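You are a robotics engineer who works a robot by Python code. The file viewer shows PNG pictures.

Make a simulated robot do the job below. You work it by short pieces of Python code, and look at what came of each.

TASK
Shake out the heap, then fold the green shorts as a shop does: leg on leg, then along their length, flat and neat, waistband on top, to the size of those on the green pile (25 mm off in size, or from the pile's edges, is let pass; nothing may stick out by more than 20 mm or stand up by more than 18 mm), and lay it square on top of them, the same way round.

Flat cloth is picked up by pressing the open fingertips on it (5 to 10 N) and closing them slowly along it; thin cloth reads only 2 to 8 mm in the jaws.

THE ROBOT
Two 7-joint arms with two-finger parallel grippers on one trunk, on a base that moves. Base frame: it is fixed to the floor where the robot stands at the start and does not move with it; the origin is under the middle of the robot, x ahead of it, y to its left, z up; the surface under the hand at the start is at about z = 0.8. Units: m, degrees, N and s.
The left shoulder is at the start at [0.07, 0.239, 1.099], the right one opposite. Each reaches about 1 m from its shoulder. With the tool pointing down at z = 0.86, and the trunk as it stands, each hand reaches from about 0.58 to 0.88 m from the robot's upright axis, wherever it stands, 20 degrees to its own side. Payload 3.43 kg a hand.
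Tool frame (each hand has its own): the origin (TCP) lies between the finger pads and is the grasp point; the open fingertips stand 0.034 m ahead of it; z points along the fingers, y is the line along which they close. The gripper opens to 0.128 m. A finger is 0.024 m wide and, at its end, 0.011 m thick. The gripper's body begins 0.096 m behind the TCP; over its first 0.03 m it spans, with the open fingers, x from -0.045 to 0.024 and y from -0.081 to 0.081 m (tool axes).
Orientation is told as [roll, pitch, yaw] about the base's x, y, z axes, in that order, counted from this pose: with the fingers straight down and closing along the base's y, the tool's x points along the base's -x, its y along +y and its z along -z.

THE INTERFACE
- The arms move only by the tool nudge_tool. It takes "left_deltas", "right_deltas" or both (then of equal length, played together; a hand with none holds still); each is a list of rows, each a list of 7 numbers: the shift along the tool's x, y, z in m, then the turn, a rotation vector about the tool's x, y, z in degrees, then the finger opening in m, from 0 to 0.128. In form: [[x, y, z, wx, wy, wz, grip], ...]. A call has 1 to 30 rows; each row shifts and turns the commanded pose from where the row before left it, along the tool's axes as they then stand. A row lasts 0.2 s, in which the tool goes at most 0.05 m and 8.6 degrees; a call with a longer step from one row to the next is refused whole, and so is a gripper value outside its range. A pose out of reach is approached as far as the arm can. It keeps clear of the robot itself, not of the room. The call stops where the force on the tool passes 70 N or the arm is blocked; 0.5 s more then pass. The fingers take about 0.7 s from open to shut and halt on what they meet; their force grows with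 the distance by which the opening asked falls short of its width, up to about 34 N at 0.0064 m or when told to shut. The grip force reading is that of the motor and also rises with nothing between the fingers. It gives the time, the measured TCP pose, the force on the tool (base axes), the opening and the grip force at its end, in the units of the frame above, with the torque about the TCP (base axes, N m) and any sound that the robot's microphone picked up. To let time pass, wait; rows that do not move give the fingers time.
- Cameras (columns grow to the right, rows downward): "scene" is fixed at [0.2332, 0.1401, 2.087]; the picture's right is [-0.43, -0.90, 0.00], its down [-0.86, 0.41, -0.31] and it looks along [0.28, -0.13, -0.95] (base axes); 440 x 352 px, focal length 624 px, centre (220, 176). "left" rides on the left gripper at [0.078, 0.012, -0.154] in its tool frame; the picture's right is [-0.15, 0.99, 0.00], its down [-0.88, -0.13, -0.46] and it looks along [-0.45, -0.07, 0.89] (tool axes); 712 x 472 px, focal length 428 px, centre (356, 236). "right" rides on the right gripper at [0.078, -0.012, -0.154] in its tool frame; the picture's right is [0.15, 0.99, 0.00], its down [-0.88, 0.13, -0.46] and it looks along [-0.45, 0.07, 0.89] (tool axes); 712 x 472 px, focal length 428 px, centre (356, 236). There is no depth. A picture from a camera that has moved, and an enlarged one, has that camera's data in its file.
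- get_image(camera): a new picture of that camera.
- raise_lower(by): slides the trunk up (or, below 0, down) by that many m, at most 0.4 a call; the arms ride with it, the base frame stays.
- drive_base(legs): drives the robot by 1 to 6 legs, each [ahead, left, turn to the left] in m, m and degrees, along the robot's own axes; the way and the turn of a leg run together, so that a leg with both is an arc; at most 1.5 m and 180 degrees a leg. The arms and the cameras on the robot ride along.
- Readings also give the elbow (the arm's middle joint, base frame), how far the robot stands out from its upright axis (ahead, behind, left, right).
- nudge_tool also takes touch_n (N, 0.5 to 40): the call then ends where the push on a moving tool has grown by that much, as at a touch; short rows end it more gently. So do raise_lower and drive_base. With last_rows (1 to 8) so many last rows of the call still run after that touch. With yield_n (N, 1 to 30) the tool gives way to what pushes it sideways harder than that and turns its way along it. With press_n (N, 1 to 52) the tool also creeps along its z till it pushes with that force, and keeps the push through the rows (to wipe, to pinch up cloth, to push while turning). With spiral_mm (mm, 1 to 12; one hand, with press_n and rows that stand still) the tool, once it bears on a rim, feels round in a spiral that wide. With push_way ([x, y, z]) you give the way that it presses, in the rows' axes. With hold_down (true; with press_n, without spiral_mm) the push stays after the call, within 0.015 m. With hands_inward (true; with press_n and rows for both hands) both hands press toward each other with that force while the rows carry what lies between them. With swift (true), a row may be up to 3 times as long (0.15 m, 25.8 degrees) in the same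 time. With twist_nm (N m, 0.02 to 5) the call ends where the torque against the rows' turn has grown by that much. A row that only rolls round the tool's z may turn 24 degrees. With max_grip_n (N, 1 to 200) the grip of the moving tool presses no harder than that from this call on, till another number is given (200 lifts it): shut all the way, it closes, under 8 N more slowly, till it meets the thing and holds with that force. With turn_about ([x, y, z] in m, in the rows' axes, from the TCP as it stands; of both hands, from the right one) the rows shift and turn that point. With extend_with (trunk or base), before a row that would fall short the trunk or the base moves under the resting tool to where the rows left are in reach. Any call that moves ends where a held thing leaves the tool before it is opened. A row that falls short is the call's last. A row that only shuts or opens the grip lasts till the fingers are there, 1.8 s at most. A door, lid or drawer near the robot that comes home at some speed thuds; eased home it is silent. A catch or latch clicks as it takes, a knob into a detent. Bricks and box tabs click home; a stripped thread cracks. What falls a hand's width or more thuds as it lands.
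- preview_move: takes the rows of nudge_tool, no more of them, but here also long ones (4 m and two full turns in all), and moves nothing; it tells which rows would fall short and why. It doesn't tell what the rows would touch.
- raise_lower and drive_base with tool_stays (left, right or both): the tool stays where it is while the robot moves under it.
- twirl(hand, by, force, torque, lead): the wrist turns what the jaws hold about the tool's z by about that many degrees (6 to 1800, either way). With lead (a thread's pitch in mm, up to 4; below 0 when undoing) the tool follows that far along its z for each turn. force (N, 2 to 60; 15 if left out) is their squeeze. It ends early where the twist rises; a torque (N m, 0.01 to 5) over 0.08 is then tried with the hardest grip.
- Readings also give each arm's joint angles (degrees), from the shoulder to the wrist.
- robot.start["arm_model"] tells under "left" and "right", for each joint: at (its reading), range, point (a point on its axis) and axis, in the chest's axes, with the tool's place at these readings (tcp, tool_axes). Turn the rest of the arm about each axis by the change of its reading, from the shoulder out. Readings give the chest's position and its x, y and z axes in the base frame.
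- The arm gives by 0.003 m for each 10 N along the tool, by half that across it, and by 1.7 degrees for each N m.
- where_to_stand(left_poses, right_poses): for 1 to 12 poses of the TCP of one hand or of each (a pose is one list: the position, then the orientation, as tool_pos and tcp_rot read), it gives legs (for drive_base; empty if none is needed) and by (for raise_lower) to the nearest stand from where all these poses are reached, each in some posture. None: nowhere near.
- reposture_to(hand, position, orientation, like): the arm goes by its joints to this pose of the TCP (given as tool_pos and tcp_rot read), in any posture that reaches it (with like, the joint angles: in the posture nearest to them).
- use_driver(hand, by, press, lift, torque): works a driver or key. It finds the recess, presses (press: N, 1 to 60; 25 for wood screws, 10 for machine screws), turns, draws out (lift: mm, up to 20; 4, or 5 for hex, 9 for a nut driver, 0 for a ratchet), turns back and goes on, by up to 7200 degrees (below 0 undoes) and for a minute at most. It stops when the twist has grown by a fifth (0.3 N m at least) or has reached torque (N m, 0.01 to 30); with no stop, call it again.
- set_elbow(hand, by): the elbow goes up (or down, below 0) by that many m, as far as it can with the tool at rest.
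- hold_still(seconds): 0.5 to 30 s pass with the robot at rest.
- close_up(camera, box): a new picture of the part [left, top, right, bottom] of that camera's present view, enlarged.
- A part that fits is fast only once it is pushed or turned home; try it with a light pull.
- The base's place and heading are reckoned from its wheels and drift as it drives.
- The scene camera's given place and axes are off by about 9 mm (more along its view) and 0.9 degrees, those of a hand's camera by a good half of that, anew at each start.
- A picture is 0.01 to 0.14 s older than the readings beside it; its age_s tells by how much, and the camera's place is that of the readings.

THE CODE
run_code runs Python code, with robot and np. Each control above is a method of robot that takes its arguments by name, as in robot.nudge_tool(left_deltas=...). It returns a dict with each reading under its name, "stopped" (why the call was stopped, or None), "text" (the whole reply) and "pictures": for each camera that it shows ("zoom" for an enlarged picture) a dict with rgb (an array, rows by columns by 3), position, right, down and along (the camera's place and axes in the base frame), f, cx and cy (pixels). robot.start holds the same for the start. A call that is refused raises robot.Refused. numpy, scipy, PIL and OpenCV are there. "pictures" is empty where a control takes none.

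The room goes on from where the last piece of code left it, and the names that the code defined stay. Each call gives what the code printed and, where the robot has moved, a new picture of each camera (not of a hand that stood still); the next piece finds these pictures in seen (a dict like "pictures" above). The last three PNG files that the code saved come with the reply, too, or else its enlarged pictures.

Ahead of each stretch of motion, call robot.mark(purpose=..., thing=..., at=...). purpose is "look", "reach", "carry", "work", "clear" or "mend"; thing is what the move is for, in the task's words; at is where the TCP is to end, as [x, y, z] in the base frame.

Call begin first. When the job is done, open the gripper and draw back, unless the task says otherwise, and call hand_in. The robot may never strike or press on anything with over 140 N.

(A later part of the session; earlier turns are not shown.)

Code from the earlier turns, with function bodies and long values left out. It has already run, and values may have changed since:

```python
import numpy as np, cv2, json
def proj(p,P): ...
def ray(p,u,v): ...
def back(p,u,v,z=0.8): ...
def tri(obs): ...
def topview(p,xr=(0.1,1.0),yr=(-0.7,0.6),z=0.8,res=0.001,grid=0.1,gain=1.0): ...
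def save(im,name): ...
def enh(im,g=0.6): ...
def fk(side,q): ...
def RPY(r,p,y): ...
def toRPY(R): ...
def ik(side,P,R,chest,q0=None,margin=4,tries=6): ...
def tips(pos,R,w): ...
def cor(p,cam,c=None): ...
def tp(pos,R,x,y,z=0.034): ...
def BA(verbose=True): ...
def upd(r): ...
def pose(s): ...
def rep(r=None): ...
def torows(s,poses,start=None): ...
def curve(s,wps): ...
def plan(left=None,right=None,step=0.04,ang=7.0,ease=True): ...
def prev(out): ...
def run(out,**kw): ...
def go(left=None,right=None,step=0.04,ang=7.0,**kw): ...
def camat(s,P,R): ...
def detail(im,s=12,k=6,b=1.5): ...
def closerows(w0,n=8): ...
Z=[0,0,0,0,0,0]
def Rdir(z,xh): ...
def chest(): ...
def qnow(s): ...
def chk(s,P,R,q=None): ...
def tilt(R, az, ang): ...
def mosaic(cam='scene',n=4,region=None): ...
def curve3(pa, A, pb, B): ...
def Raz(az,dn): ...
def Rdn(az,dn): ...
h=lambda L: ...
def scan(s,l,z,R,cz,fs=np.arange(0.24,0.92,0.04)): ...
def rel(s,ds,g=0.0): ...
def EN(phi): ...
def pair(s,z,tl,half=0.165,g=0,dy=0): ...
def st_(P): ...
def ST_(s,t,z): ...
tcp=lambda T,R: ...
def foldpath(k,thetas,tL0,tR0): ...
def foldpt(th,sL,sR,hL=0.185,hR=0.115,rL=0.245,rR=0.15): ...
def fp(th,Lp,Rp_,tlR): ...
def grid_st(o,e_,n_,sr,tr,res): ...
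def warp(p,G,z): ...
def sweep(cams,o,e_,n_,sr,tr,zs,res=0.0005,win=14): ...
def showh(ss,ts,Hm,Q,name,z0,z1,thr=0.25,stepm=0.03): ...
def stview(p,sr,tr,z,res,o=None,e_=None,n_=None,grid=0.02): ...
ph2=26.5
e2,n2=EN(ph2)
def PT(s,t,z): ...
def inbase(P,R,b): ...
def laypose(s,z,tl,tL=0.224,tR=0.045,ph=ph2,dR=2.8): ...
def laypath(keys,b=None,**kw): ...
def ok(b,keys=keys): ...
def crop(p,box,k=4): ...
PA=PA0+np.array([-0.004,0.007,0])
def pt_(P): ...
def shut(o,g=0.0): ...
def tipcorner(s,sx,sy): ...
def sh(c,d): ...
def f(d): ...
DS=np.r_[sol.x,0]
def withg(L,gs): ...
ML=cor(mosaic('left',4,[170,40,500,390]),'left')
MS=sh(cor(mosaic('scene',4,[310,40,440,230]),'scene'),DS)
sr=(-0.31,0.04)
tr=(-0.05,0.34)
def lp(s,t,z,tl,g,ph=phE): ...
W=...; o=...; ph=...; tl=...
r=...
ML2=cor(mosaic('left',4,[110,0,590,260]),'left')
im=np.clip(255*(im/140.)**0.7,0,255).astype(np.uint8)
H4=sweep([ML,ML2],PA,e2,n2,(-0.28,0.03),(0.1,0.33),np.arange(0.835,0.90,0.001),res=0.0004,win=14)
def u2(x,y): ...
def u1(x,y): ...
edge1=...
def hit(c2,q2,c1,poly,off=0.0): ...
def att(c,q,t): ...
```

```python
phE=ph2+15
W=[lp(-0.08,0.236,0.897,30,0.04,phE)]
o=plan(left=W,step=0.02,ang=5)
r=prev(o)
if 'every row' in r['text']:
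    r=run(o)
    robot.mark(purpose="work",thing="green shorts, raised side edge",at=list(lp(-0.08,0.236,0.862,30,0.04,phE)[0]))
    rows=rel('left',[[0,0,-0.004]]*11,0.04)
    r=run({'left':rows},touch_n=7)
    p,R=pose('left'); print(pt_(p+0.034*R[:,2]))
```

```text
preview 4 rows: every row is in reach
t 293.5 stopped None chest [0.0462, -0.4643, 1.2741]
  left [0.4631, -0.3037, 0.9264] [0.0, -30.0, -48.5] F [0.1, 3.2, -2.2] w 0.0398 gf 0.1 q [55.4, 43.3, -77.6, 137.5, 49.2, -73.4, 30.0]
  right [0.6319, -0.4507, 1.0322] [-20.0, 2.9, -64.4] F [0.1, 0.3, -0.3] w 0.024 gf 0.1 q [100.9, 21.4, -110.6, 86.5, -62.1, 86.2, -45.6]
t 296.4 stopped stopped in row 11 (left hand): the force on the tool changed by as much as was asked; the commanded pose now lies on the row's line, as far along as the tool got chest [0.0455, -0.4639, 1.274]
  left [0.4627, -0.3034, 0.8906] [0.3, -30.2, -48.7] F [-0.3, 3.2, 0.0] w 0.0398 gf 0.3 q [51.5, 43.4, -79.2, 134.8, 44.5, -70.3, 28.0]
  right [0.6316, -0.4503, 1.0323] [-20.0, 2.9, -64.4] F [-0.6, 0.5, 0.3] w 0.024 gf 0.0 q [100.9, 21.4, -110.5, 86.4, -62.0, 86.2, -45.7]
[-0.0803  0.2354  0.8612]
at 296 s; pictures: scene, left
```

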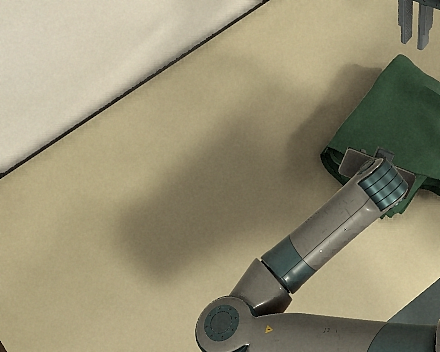

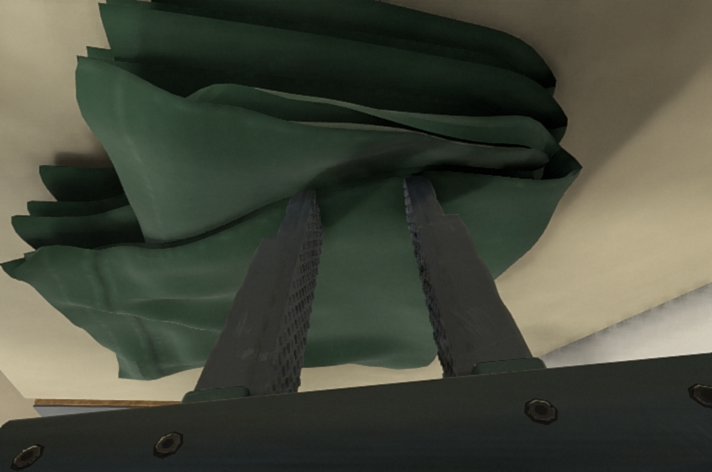

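```python
p,R=pose('left')
dn=list(R.T@np.array([0,0,-1.0]))
r=run({'left':[Z+[0.04]]*6},press_n=10,push_way=dn)
p,R=pose('left'); print(pt_(p+0.034*R[:,2]))
robot.mark(purpose="clear",thing="green shorts",at=list(lp(-0.085,0.25,0.91,38,0.05,ph2+10)[0]))
W=[lp(-0.08,0.236,0.89,30,0.04,phE),lp(-0.085,0.25,0.912,38,0.06,ph2+10)]
o=plan(left=W,step=0.012,ang=4)
r=prev(o)
if 'every row' in r['text']: r=run(o)
ML3=cor(mosaic('left',4,[20,0,620,330]),'left')
def sideim(M,box,name):
    im=M['rgb'][box[1]*4:box[3]*4,box[0]*4:box[2]*4].astype(np.float32)
    im=np.clip(255*(im/150.)**0.75,0,255).astype(np.uint8)
    save(detail(im[::-1,::-1].copy(),k=1.5),name)
sideim(ML3,(100,0,600,300),'side.png')
```

```text
t 297.9 stopped None chest [0.0445, -0.4642, 1.2742]
  left [0.4625, -0.3035, 0.8891] [0.6, -30.2, -48.9] F [0.6, 3.2, 9.4] w 0.0398 gf 0.0 q [51.2, 43.3, -79.3, 134.6, 44.1, -70.2, 27.9]
  right [0.6312, -0.4506, 1.0325] [-19.9, 2.9, -64.4] F [-0.8, 0.6, 0.3] w 0.024 gf 0.1 q [100.9, 21.3, -110.6, 86.3, -62.1, 86.2, -45.8]
[-0.0804  0.2354  0.8597]
preview 5 rows: every row is in reach
t 299.6 stopped None chest [0.0456, -0.4638, 1.2741]
  left [0.4521, -0.2888, 0.9346] [-0.6, -37.6, -53.1] F [0.1, 4.0, -3.7] w 0.0597 gf 0.2 q [52.0, 50.9, -75.7, 139.0, 50.0, -61.0, 21.0]
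  right [0.6318, -0.4504, 1.0324] [-20.0, 2.9, -64.4] F [-0.2, 0.9, 0.9] w 0.024 gf 0.1 q [100.9, 21.4, -110.5, 86.4, -62.0, 86.2, -45.7]
at 300 s; pictures: scene, left, side.png
```

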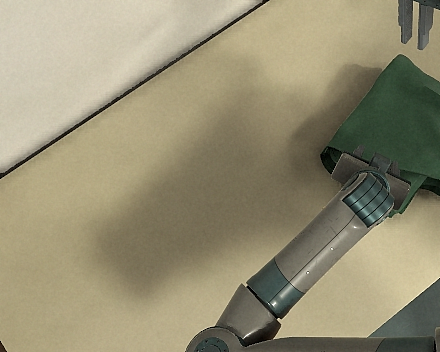

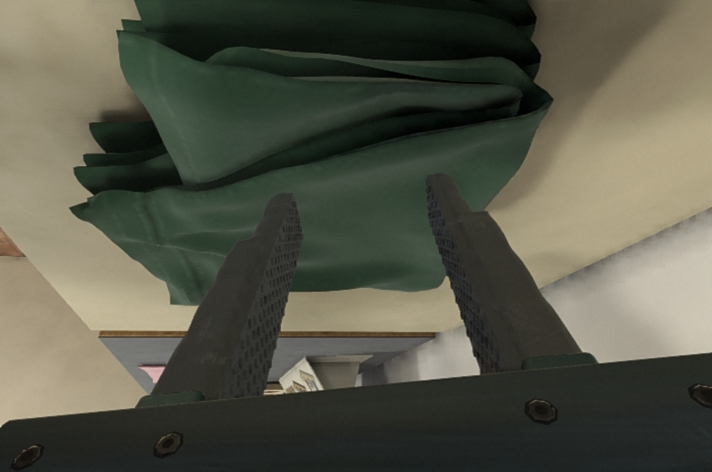

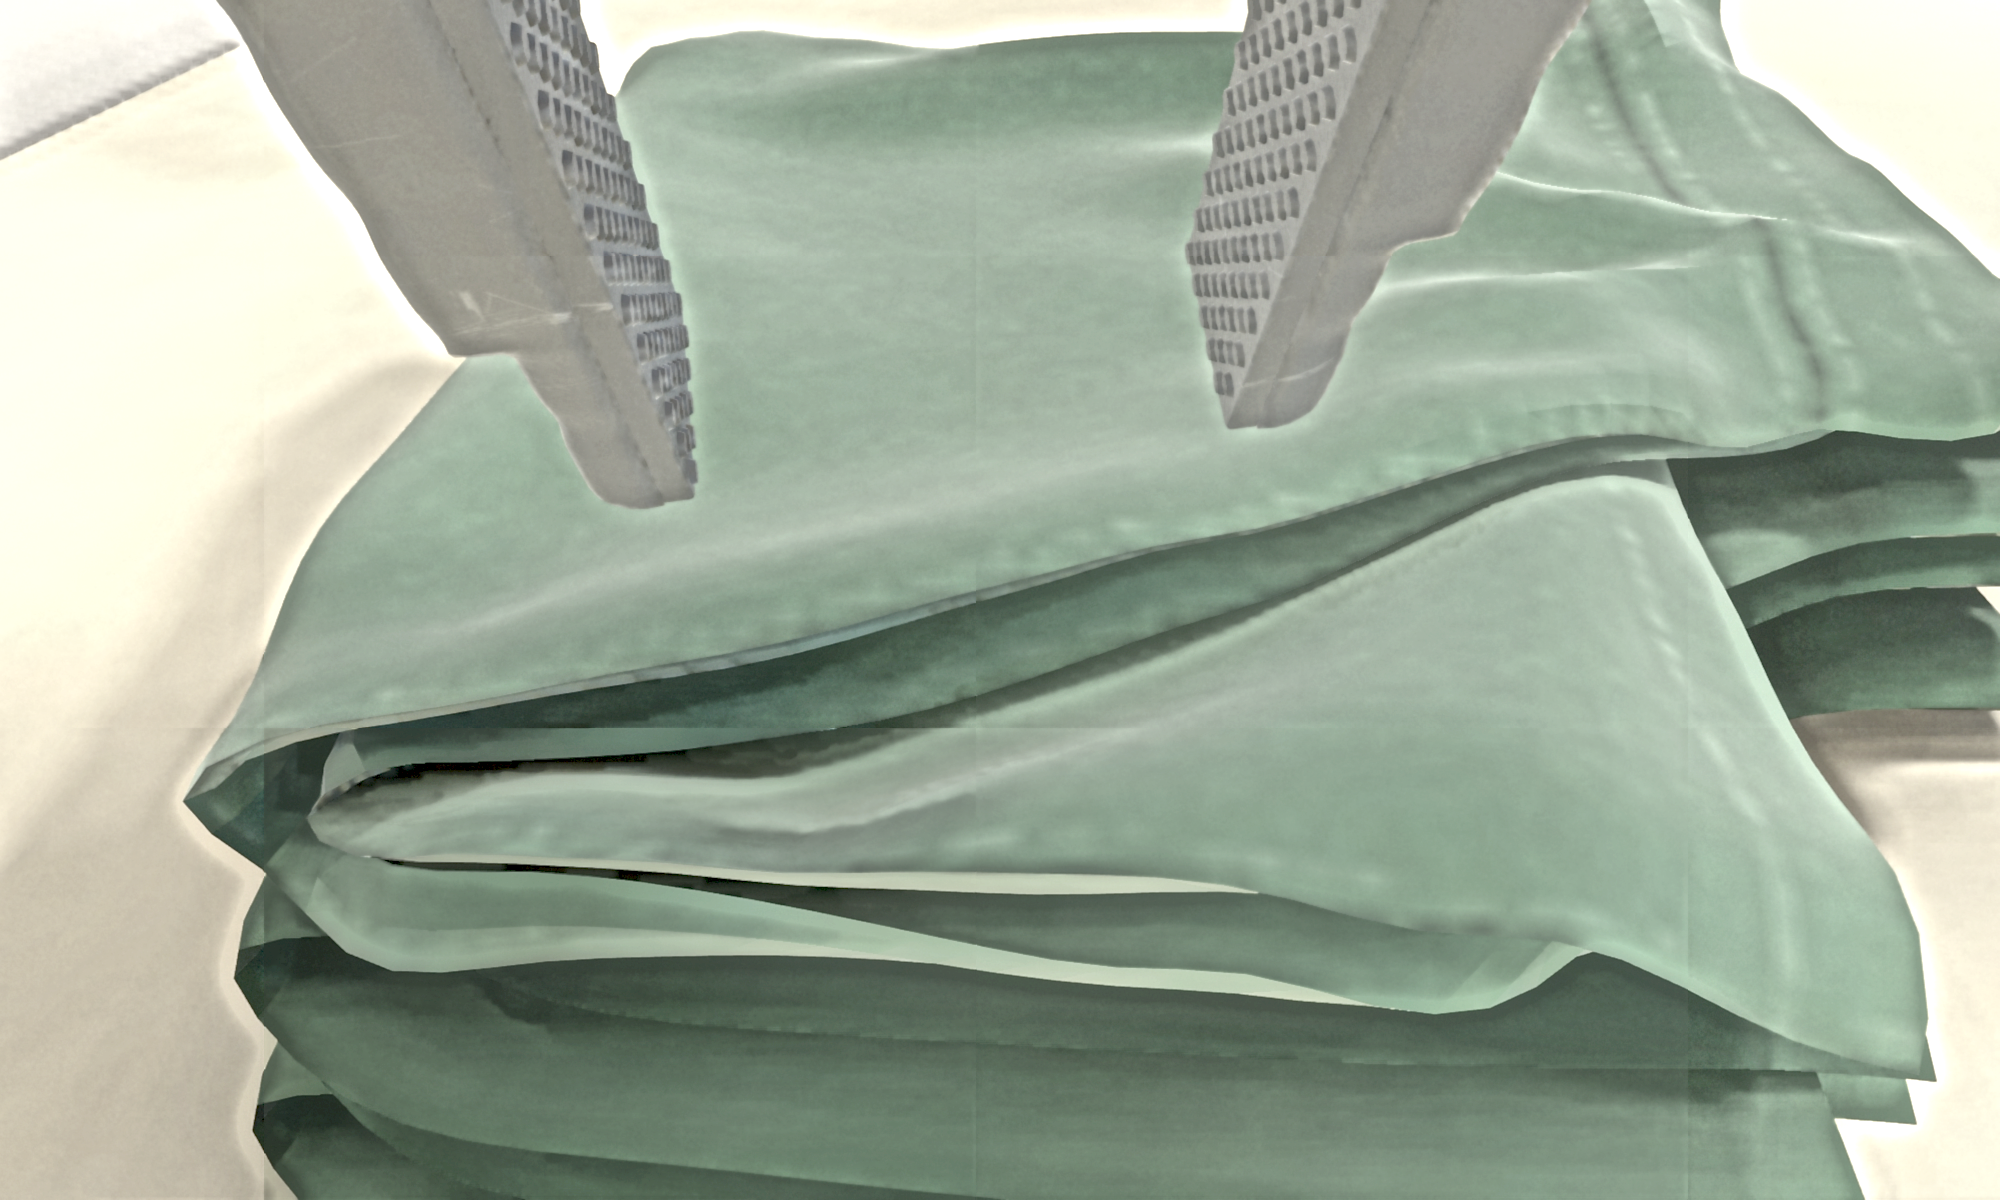

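```python
def u3(x,y): return (2400-1-x,1200-1-y)
for q in [(300,733),(400,715),(500,697),(620,675),(780,643),(900,608),(1060,570),(1200,537),(1330,507),(1450,472),(1600,435)]:
    d,X=hit(ML3,u3(*q),ML,edge1); print(q,pt_(X),round(d,1))
print('right ridge silhouette at t=0.035')
for q in [(750,32),(930,48),(1080,34),(1220,33)]: print(q,pt_(att(ML3,u3(*q),0.035)))
print(pt_(ML3['position']))
MS3=sh(cor(mosaic('scene',4,[310,40,440,230]),'scene'),DS)
a=stview(MS,sr,tr,0.875,0.0006,PA,e2,n2); b=stview(MS3,sr,tr,0.875,0.0006,PA,e2,n2)
save(np.hstack([a,b]),'st.png')
```

```text
(300, 733) [-0.0053  0.2677  0.8724] 0.5
(400, 715) [-0.0172  0.2661  0.8734] 0.8
(500, 697) [-0.0289  0.2639  0.874 ] 1.0
(620, 675) [-0.0429  0.2609  0.8744] 0.4
(780, 643) [-0.0617  0.256   0.8748] 0.6
(900, 608) [-0.0761  0.2511  0.8758] 0.6
(1060, 570) [-0.0957  0.2428  0.8748] 0.9
(1200, 537) [-0.1138  0.2345  0.8734] 0.5
(1330, 507) [-0.1318  0.2256  0.8714] 1.7
(1450, 472) [-0.1494  0.2165  0.8704] 1.0
(1600, 435) [-0.1732  0.2041  0.8678] 0.5
right ridge silhouette at t=0.035
(750, 32) [-0.019   0.035   0.8817]
(930, 48) [-0.0617  0.035   0.8753]
(1080, 34) [-0.0974  0.035   0.8767]
(1220, 33) [-0.1301  0.035   0.8751]
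[-0.1056  0.4216  1.0053]
at 300 s; pictures: st.png
```

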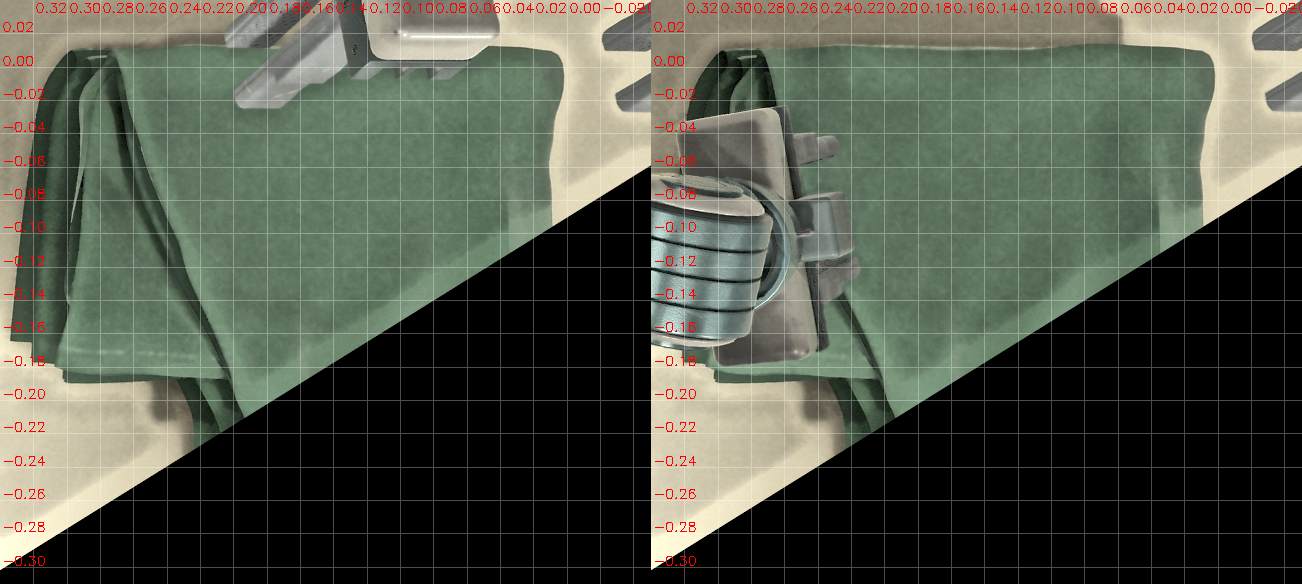

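```python
P,res=tri([(ML,*u1(262,876)),(ML2,*u2(1487,180)),(ML3,*u3(1765,220))]); print('wb crest',pt_(P),res)
P,res=tri([(ML,*u1(232,650)),(ML2,*u2(1560,350)),(ML3,*u3(1825,428))]); print('wb left',pt_(P),res)
P,res=tri([(ML,*u1(80,702)),(ML2,*u2(1808,288))]); print('corner',pt_(P),res)
crest=[u1(*q) for q in [(165,820),(215,845),(262,876),(300,898),(350,915),(395,948)]]
for q in [(1340,166),(1400,172),(1440,178),(1540,184),(1600,194)]:
    d,X=hit(ML2,u2(*q),ML,crest); print(q,pt_(X),round(d,1))
MR3=cor(mosaic('right',4,[140,0,510,230]),'right')
zs=np.arange(0.84,0.90,0.001)
H5=sweep([MR3,ML3,ML2],PA,e2,n2,(-0.28,0.03),(-0.02,0.16),zs,res=0.0004,win=20); showh(*H5,'h_a.png',0.835,0.89,thr=0.15,stepm=0.015)
H6=sweep([MS3,ML3],PA,e2,n2,(-0.28,0.03),(-0.02,0.30),zs,res=0.0004,win=20); showh(*H6,'h_b.png',0.835,0.89,thr=0.15,stepm=0.015)
```

```text
wb crest [-0.2227  0.1231  0.8623] [array([-10.8,   3.2]), array([ 0.8, -7.3]), array([11.1, -1.7])]
wb left [-0.2136  0.1851  0.8556] [array([-2.5,  1. ]), array([ 4.4, -2.1]), array([-2.1, -0.8])]
corner [-0.2657  0.1701  0.8559] [array([ 1.3, -0.3]), array([-1.4,  1.3])]
(1340, 166) [-0.1931  0.1205  0.8692] 0.4
(1400, 172) [-0.2051  0.1222  0.8672] 0.5
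(1440, 178) [-0.2123  0.1257  0.8664] 0.7
(1540, 184) [-0.2283  0.1381  0.868 ] 0.6
(1600, 194) [-0.2393  0.1405  0.8656] 0.7
at 300 s; pictures: h_a.png, h_b.png
```

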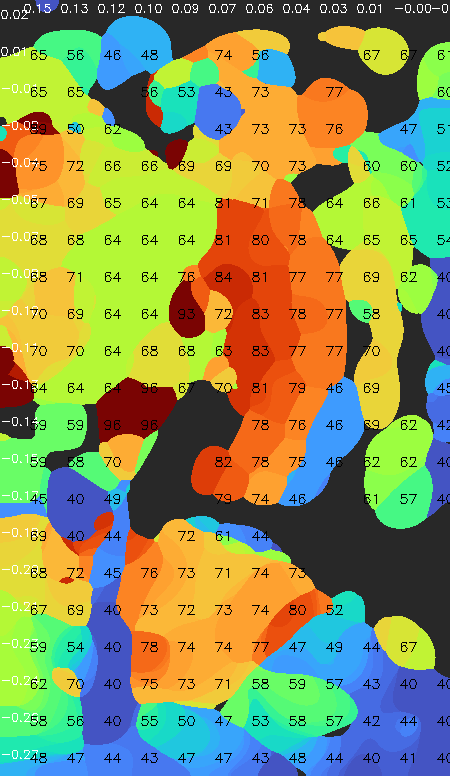

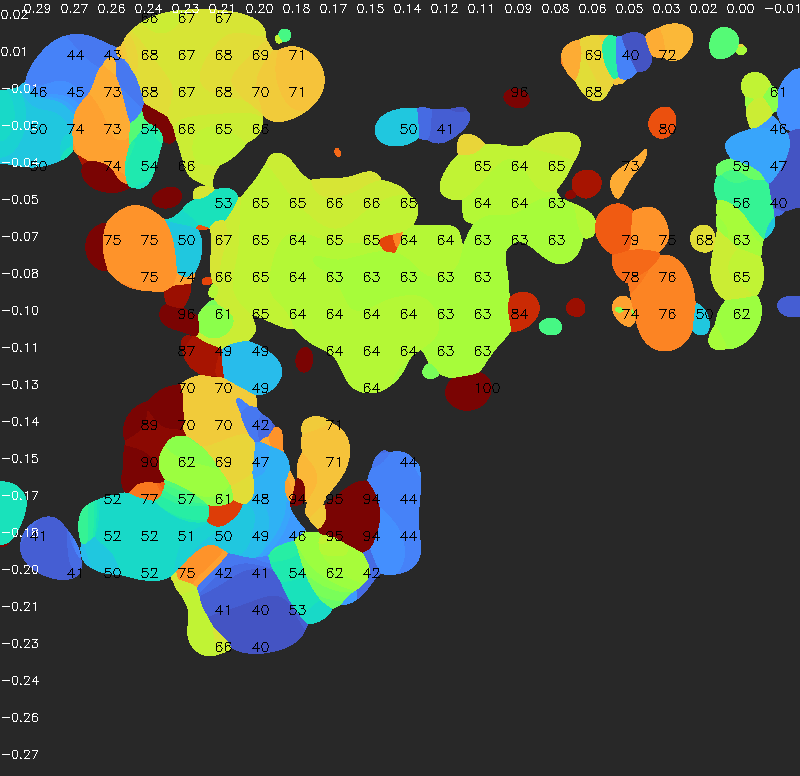

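```python
def rp(s,t,z,tl,g,ph=ph2):
    R=tilt(RPY(0,0,ph-90),ph+180,tl); return (tcp(PT(s,t,z),R),R,g)
WL=[lp(-0.085,0.29,1.0,8,0.10,ph2)]
WR=[rp(-0.063,0.033,0.895,0,0.074)]
o=plan(left=WL,right=WR,step=0.025,ang=6)
r=prev(o)
if 'every row' in r['text']:
    robot.mark(purpose="reach",thing="green shorts, ridge at the right edge",at=list(WR[0][0]))
    r=run(o)
    Sx={c:robot.get_image(camera=c)['pictures'][c] for c in('left','right')}
    ML4=cor(mosaic('left',4,[100,0,620,380]),'left'); MR4=cor(mosaic('right',4,[0,0,620,300]),'right')
    H7=sweep([ML4,MR4],PA,e2,n2,(-0.28,0.03),(-0.02,0.16),zs,res=0.0004,win=18); showh(*H7,'h_a.png',0.835,0.89,thr=0.15,stepm=0.015)
    H8=sweep([ML4,ML3],PA,e2,n2,(-0.28,0.03),(-0.02,0.31),zs,res=0.0004,win=18); showh(*H8,'h_b.png',0.835,0.89,thr=0.15,stepm=0.015)
```

```text
preview 6 rows: every row is in reach
t 301.7 stopped None chest [0.0458, -0.4644, 1.2746]
  left [0.4431, -0.2651, 1.0332] [0.2, -8.1, -63.7] F [0.4, 0.5, -0.4] w 0.0998 gf 0.0 q [78.0, 38.4, -76.8, 135.2, 84.1, -93.1, 19.9]
  right [0.5798, -0.4899, 0.929] [0.0, -0.1, -63.6] F [-0.2, 0.1, 0.6] w 0.074 gf 0.1 q [98.5, 29.9, -119.4, 114.8, -94.1, 64.2, -20.9]
at 302 s; pictures: scene, right, left, h_a.png, h_b.png
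```

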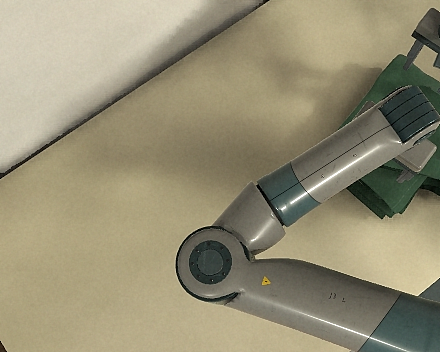

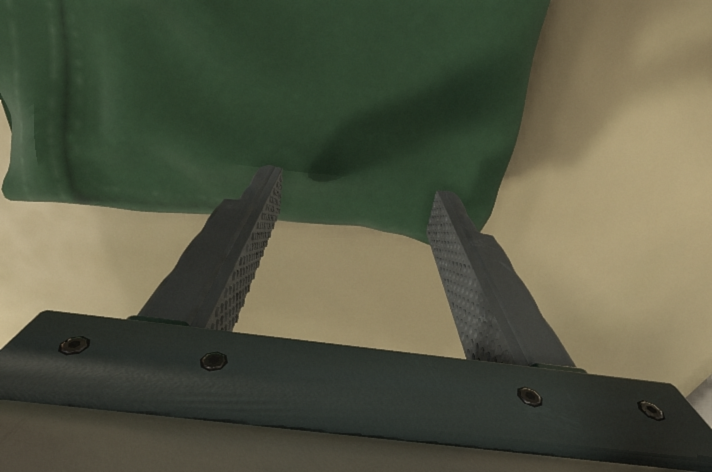

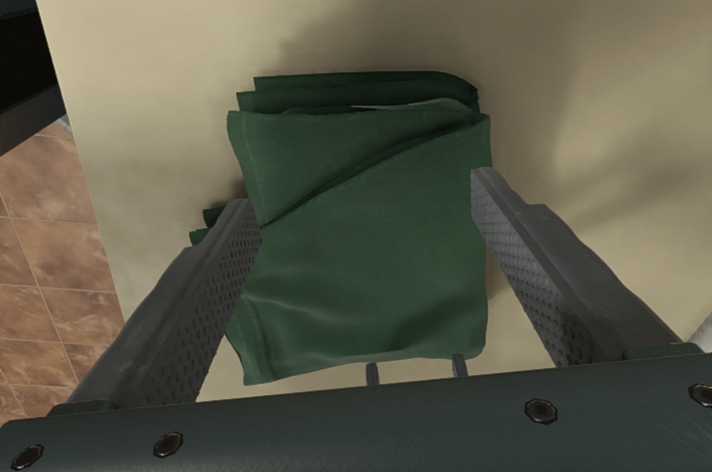

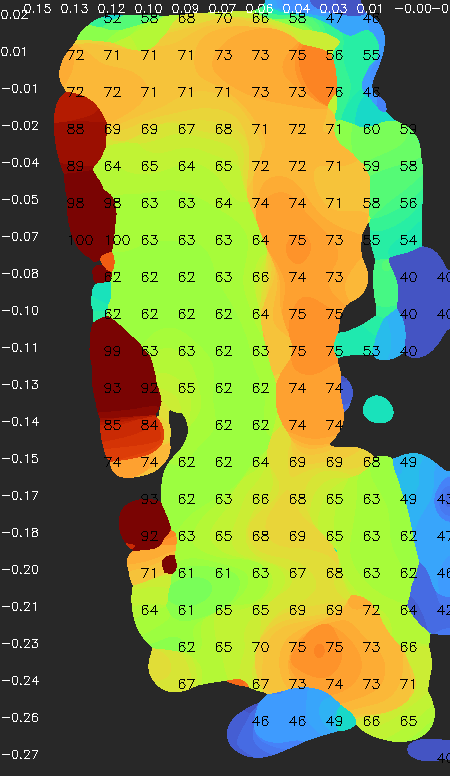

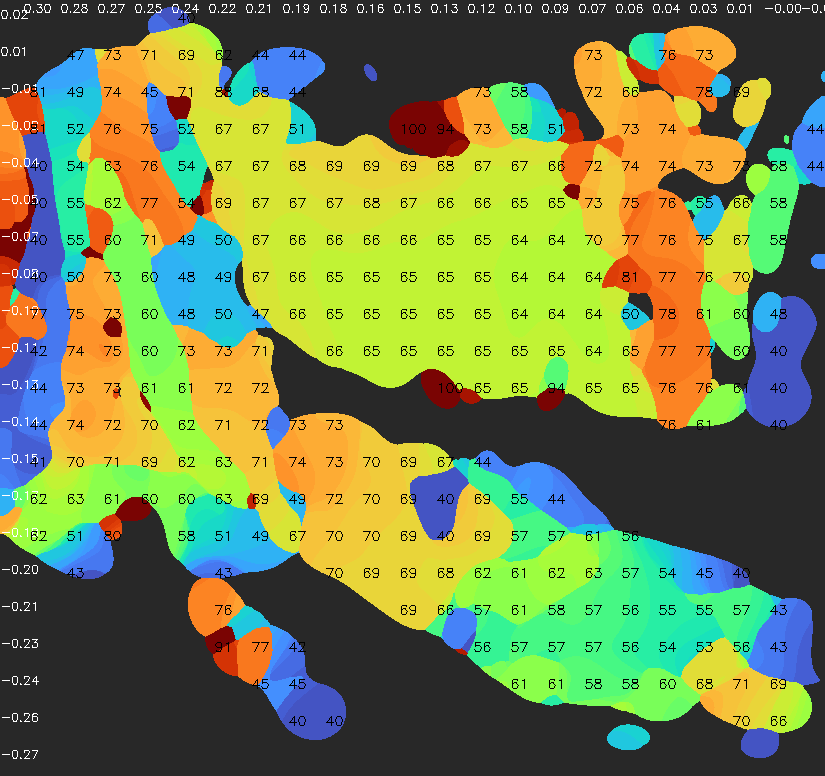

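```python
robot.mark(purpose="work",thing="green shorts, ridge at the right edge",at=list(rp(-0.058,0.035,0.858,0,0.074)[0]))
d=0.005*e2+0.002*n2
rows=rel('right',[d*0.5+[0,0,-0.005]]*2+[[0,0,-0.004]]*9,0.074)
r=run({'right':rows},touch_n=6)
p,R=pose('right'); print(pt_(p+0.034*R[:,2]))
r=run({'right':[Z+[0.074]]*5},press_n=10)
p,R=pose('right'); print(pt_(p+0.034*R[:,2]))
W=[rp(-0.058,0.035,0.89,0,0.074),rp(-0.085,0.04,0.98,0,0.11)]
o=plan(right=W,step=0.02,ang=5)
r=prev(o)
if 'every row' in r['text']:
    robot.mark(purpose="clear",thing="green shorts",at=list(W[-1][0]))
    r=run(o)
    ML5=cor(mosaic('left',4,[100,0,620,390]),'left'); MR5=cor(mosaic('right',4,[100,0,620,300]),'right')
    H7=sweep([ML5,MR5],PA,e2,n2,(-0.28,0.03),(-0.02,0.16),zs,res=0.0004,win=18); showh(*H7,'h_a.png',0.835,0.89,thr=0.15,stepm=0.015)
    a=stview(ML5,sr,tr,0.862,0.0005,PA,e2,n2); b=stview(MR5,sr,tr,0.862,0.0005,PA,e2,n2); save(np.hstack([a,b]),'st.png')
```

```text
t 304.6 stopped stopped in row 11 (right hand): the force on the tool changed by as much as was asked; the commanded pose now lies on the row's line, as far along as the tool got chest [0.0457, -0.4642, 1.2745]
  left [0.4432, -0.2649, 1.0329] [0.2, -8.2, -63.6] F [0.4, 0.1, -0.2] w 0.0998 gf 0.1 q [78.0, 38.4, -76.8, 135.2, 84.1, -93.0, 19.9]
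  right [0.5848, -0.4857, 0.8924] [0.2, -0.1, -63.6] F [-0.7, -0.6, 4.0] w 0.074 gf 0.4 q [94.5, 28.7, -120.2, 111.9, -97.6, 62.6, -20.9]
[-0.0568  0.0342  0.8584]
t 305.8 stopped None chest [0.045, -0.4644, 1.2746]
  left [0.4427, -0.2651, 1.0332] [0.2, -8.2, -63.7] F [0.3, 0.5, -0.6] w 0.0998 gf 0.1 q [78.0, 38.4, -76.8, 135.2, 84.1, -93.0, 19.9]
  right [0.585, -0.4855, 0.8909] [0.3, -0.1, -63.6] F [-0.7, -1.3, 9.6] w 0.074 gf 0.3 q [94.3, 28.7, -120.2, 111.7, -97.9, 62.5, -20.8]
[-0.0564  0.0343  0.8569]
preview 7 rows: every row is in reach
t 307.6 stopped None chest [0.0455, -0.4645, 1.2743]
  left [0.443, -0.2651, 1.0332] [0.2, -8.2, -63.7] F [-0.2, 0.8, -0.8] w 0.0998 gf 0.2 q [78.0, 38.4, -76.8, 135.2, 84.2, -93.0, 19.9]
  right [0.5563, -0.4939, 1.0101] [0.1, 0.1, -63.6] F [-0.3, 0.1, 0.5] w 0.11 gf 0.1 q [105.6, 32.5, -114.5, 121.4, -87.0, 69.6, -19.3]
at 308 s; pictures: scene, right, h_a.png, st.png
```

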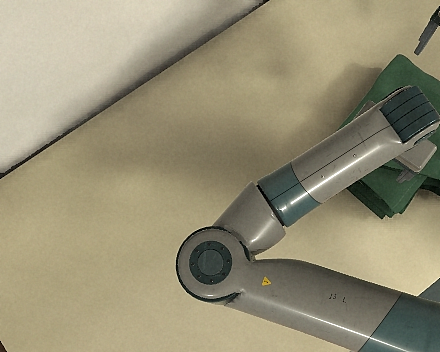

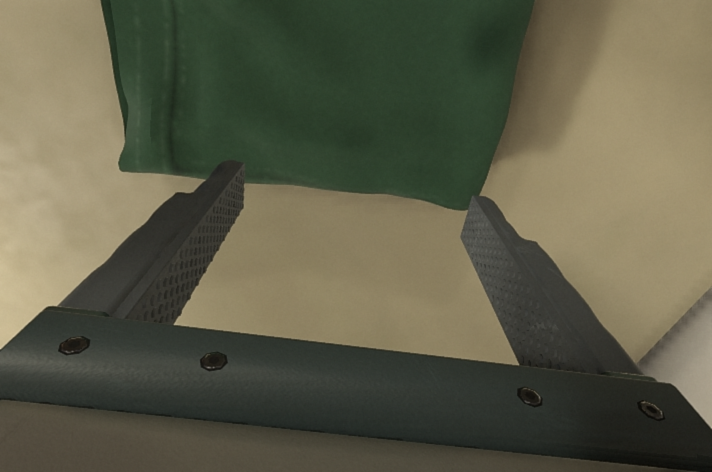

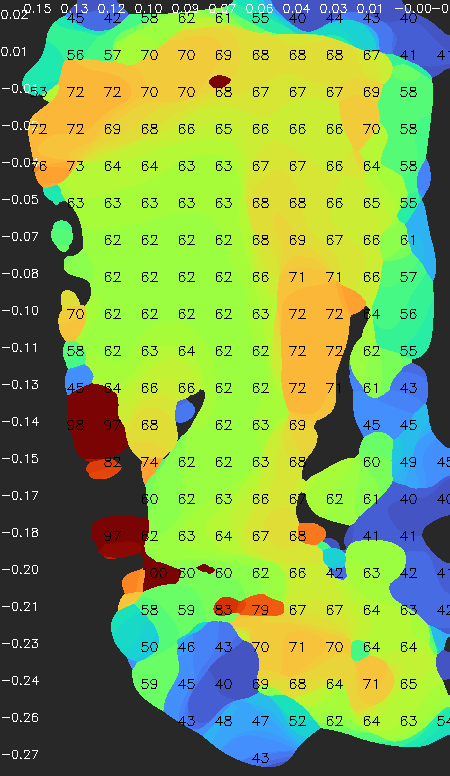

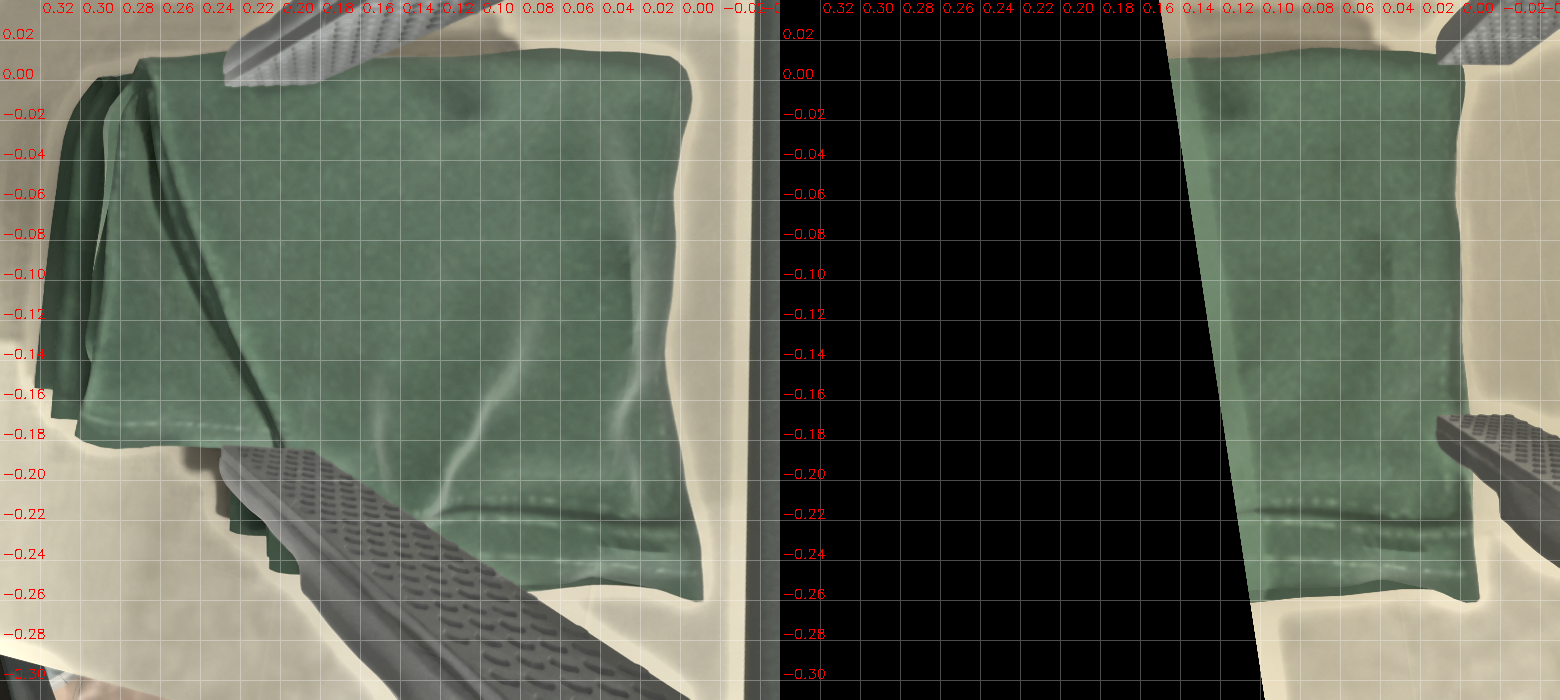

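```python
WL=[lp(-0.06,0.42,1.05,8,0.125,ph2)]
WR=[rp(-0.09,-0.06,1.05,0,0.125)]
o=plan(left=WL,right=WR,step=0.03,ang=6)
r=prev(o)
if 'every row' in r['text']:
    robot.mark(purpose="clear",thing="green shorts",at=list(WL[0][0]))
    r=run(o)
    ML6=cor(mosaic('left',4,[180,100,560,390]),'left'); MS6=sh(cor(mosaic('scene',4,[310,40,440,230]),'scene'),DS)
    H9=sweep([ML6,ML5],PA,e2,n2,(-0.28,0.03),(0.05,0.32),zs,res=0.0004,win=18); showh(*H9,'h_a.png',0.835,0.89,thr=0.2,stepm=0.015)
    H10=sweep([MS6,ML5],PA,e2,n2,(-0.28,0.03),(-0.02,0.32),zs,res=0.0004,win=18); showh(*H10,'h_b.png',0.835,0.89,thr=0.2,stepm=0.015)
    a=stview(MS,sr,tr,0.85,0.0005,PA,e2,n2); b=stview(MS6,sr,tr,0.85,0.0005,PA,e2,n2); save(np.hstack([a,b]),'st.png')
```

```text
preview 5 rows: every row is in reach
t 309.2 stopped None chest [0.0452, -0.4643, 1.2747]
  left [0.4082, -0.1368, 1.0835] [-0.2, -8.1, -63.6] F [0.2, 0.9, -0.5] w 0.1247 gf 0.1 q [80.7, 59.8, -69.6, 137.5, 95.7, -93.6, 2.2]
  right [0.5987, -0.584, 1.0846] [-0.4, 0.0, -63.5] F [-0.7, 0.6, 0.0] w 0.123 gf 0.1 q [113.4, 45.4, -113.2, 118.8, -78.3, 77.3, -36.2]
at 309 s; pictures: scene, right, left, h_a.png, h_b.png, st.png
```

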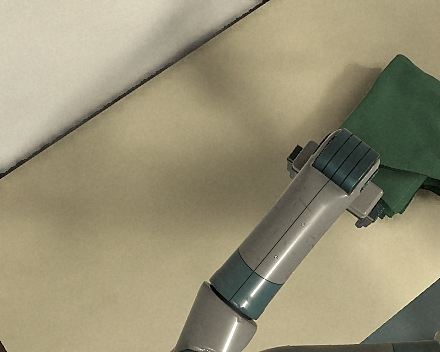

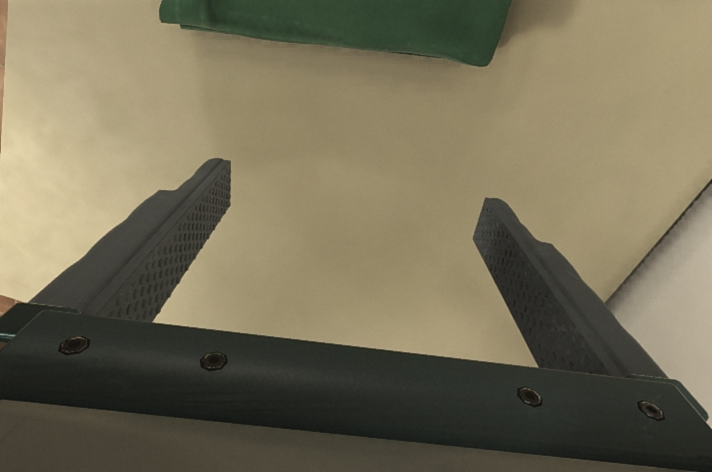

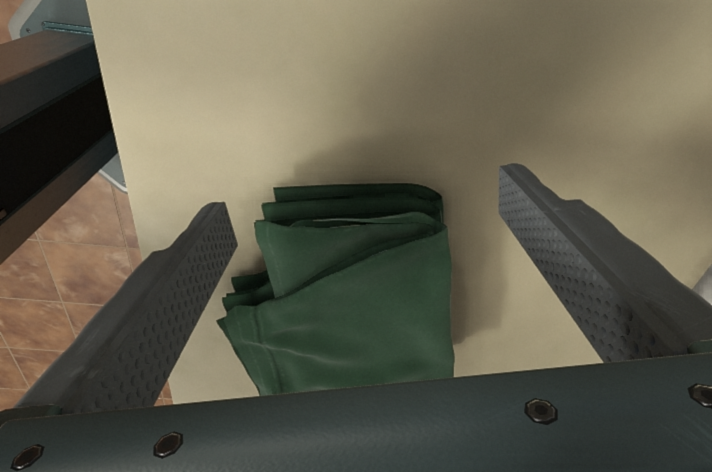

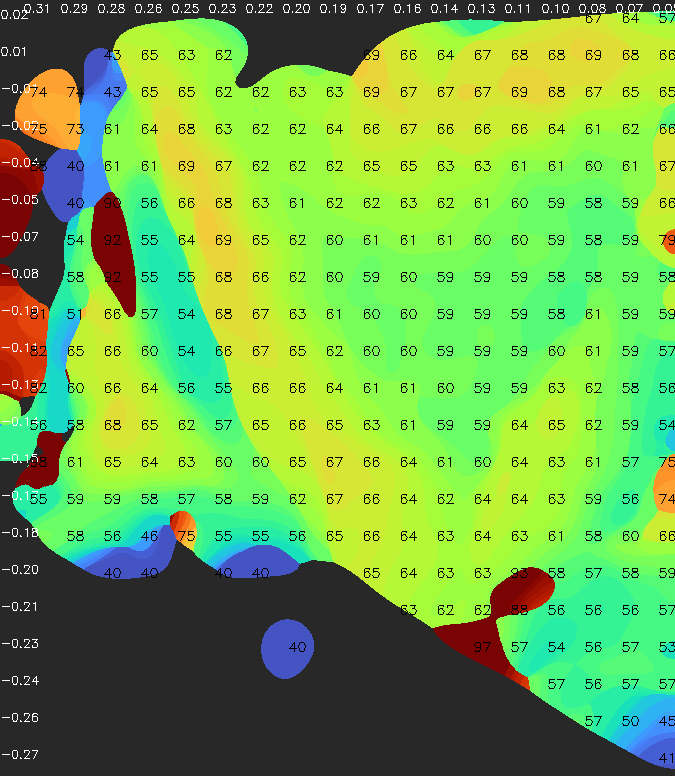

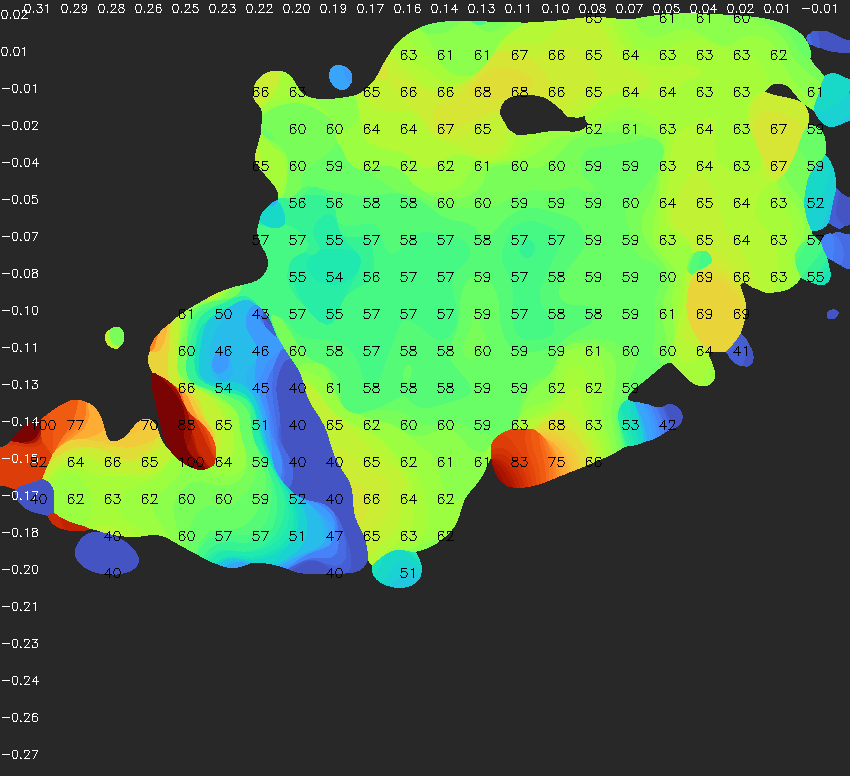

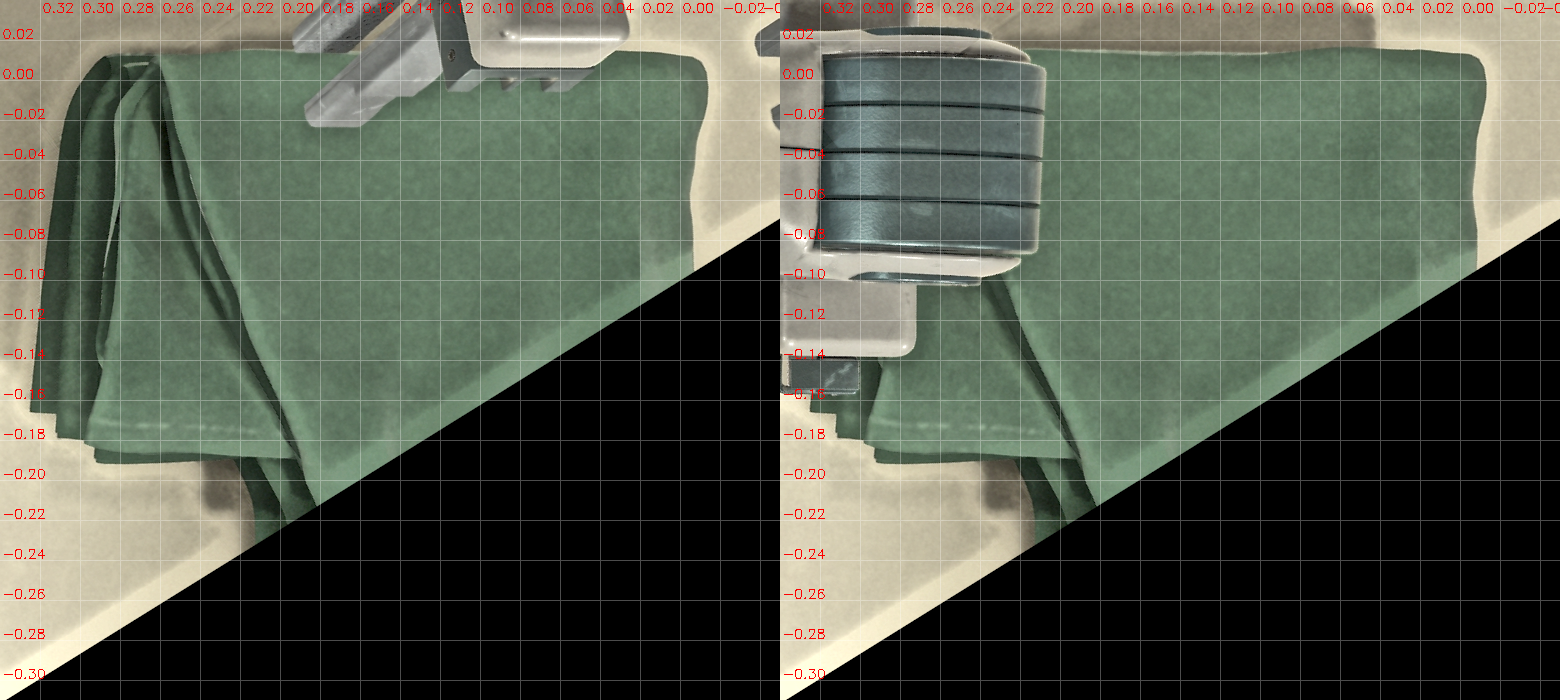

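Request:
hand_in()

```text
Handed in.
```

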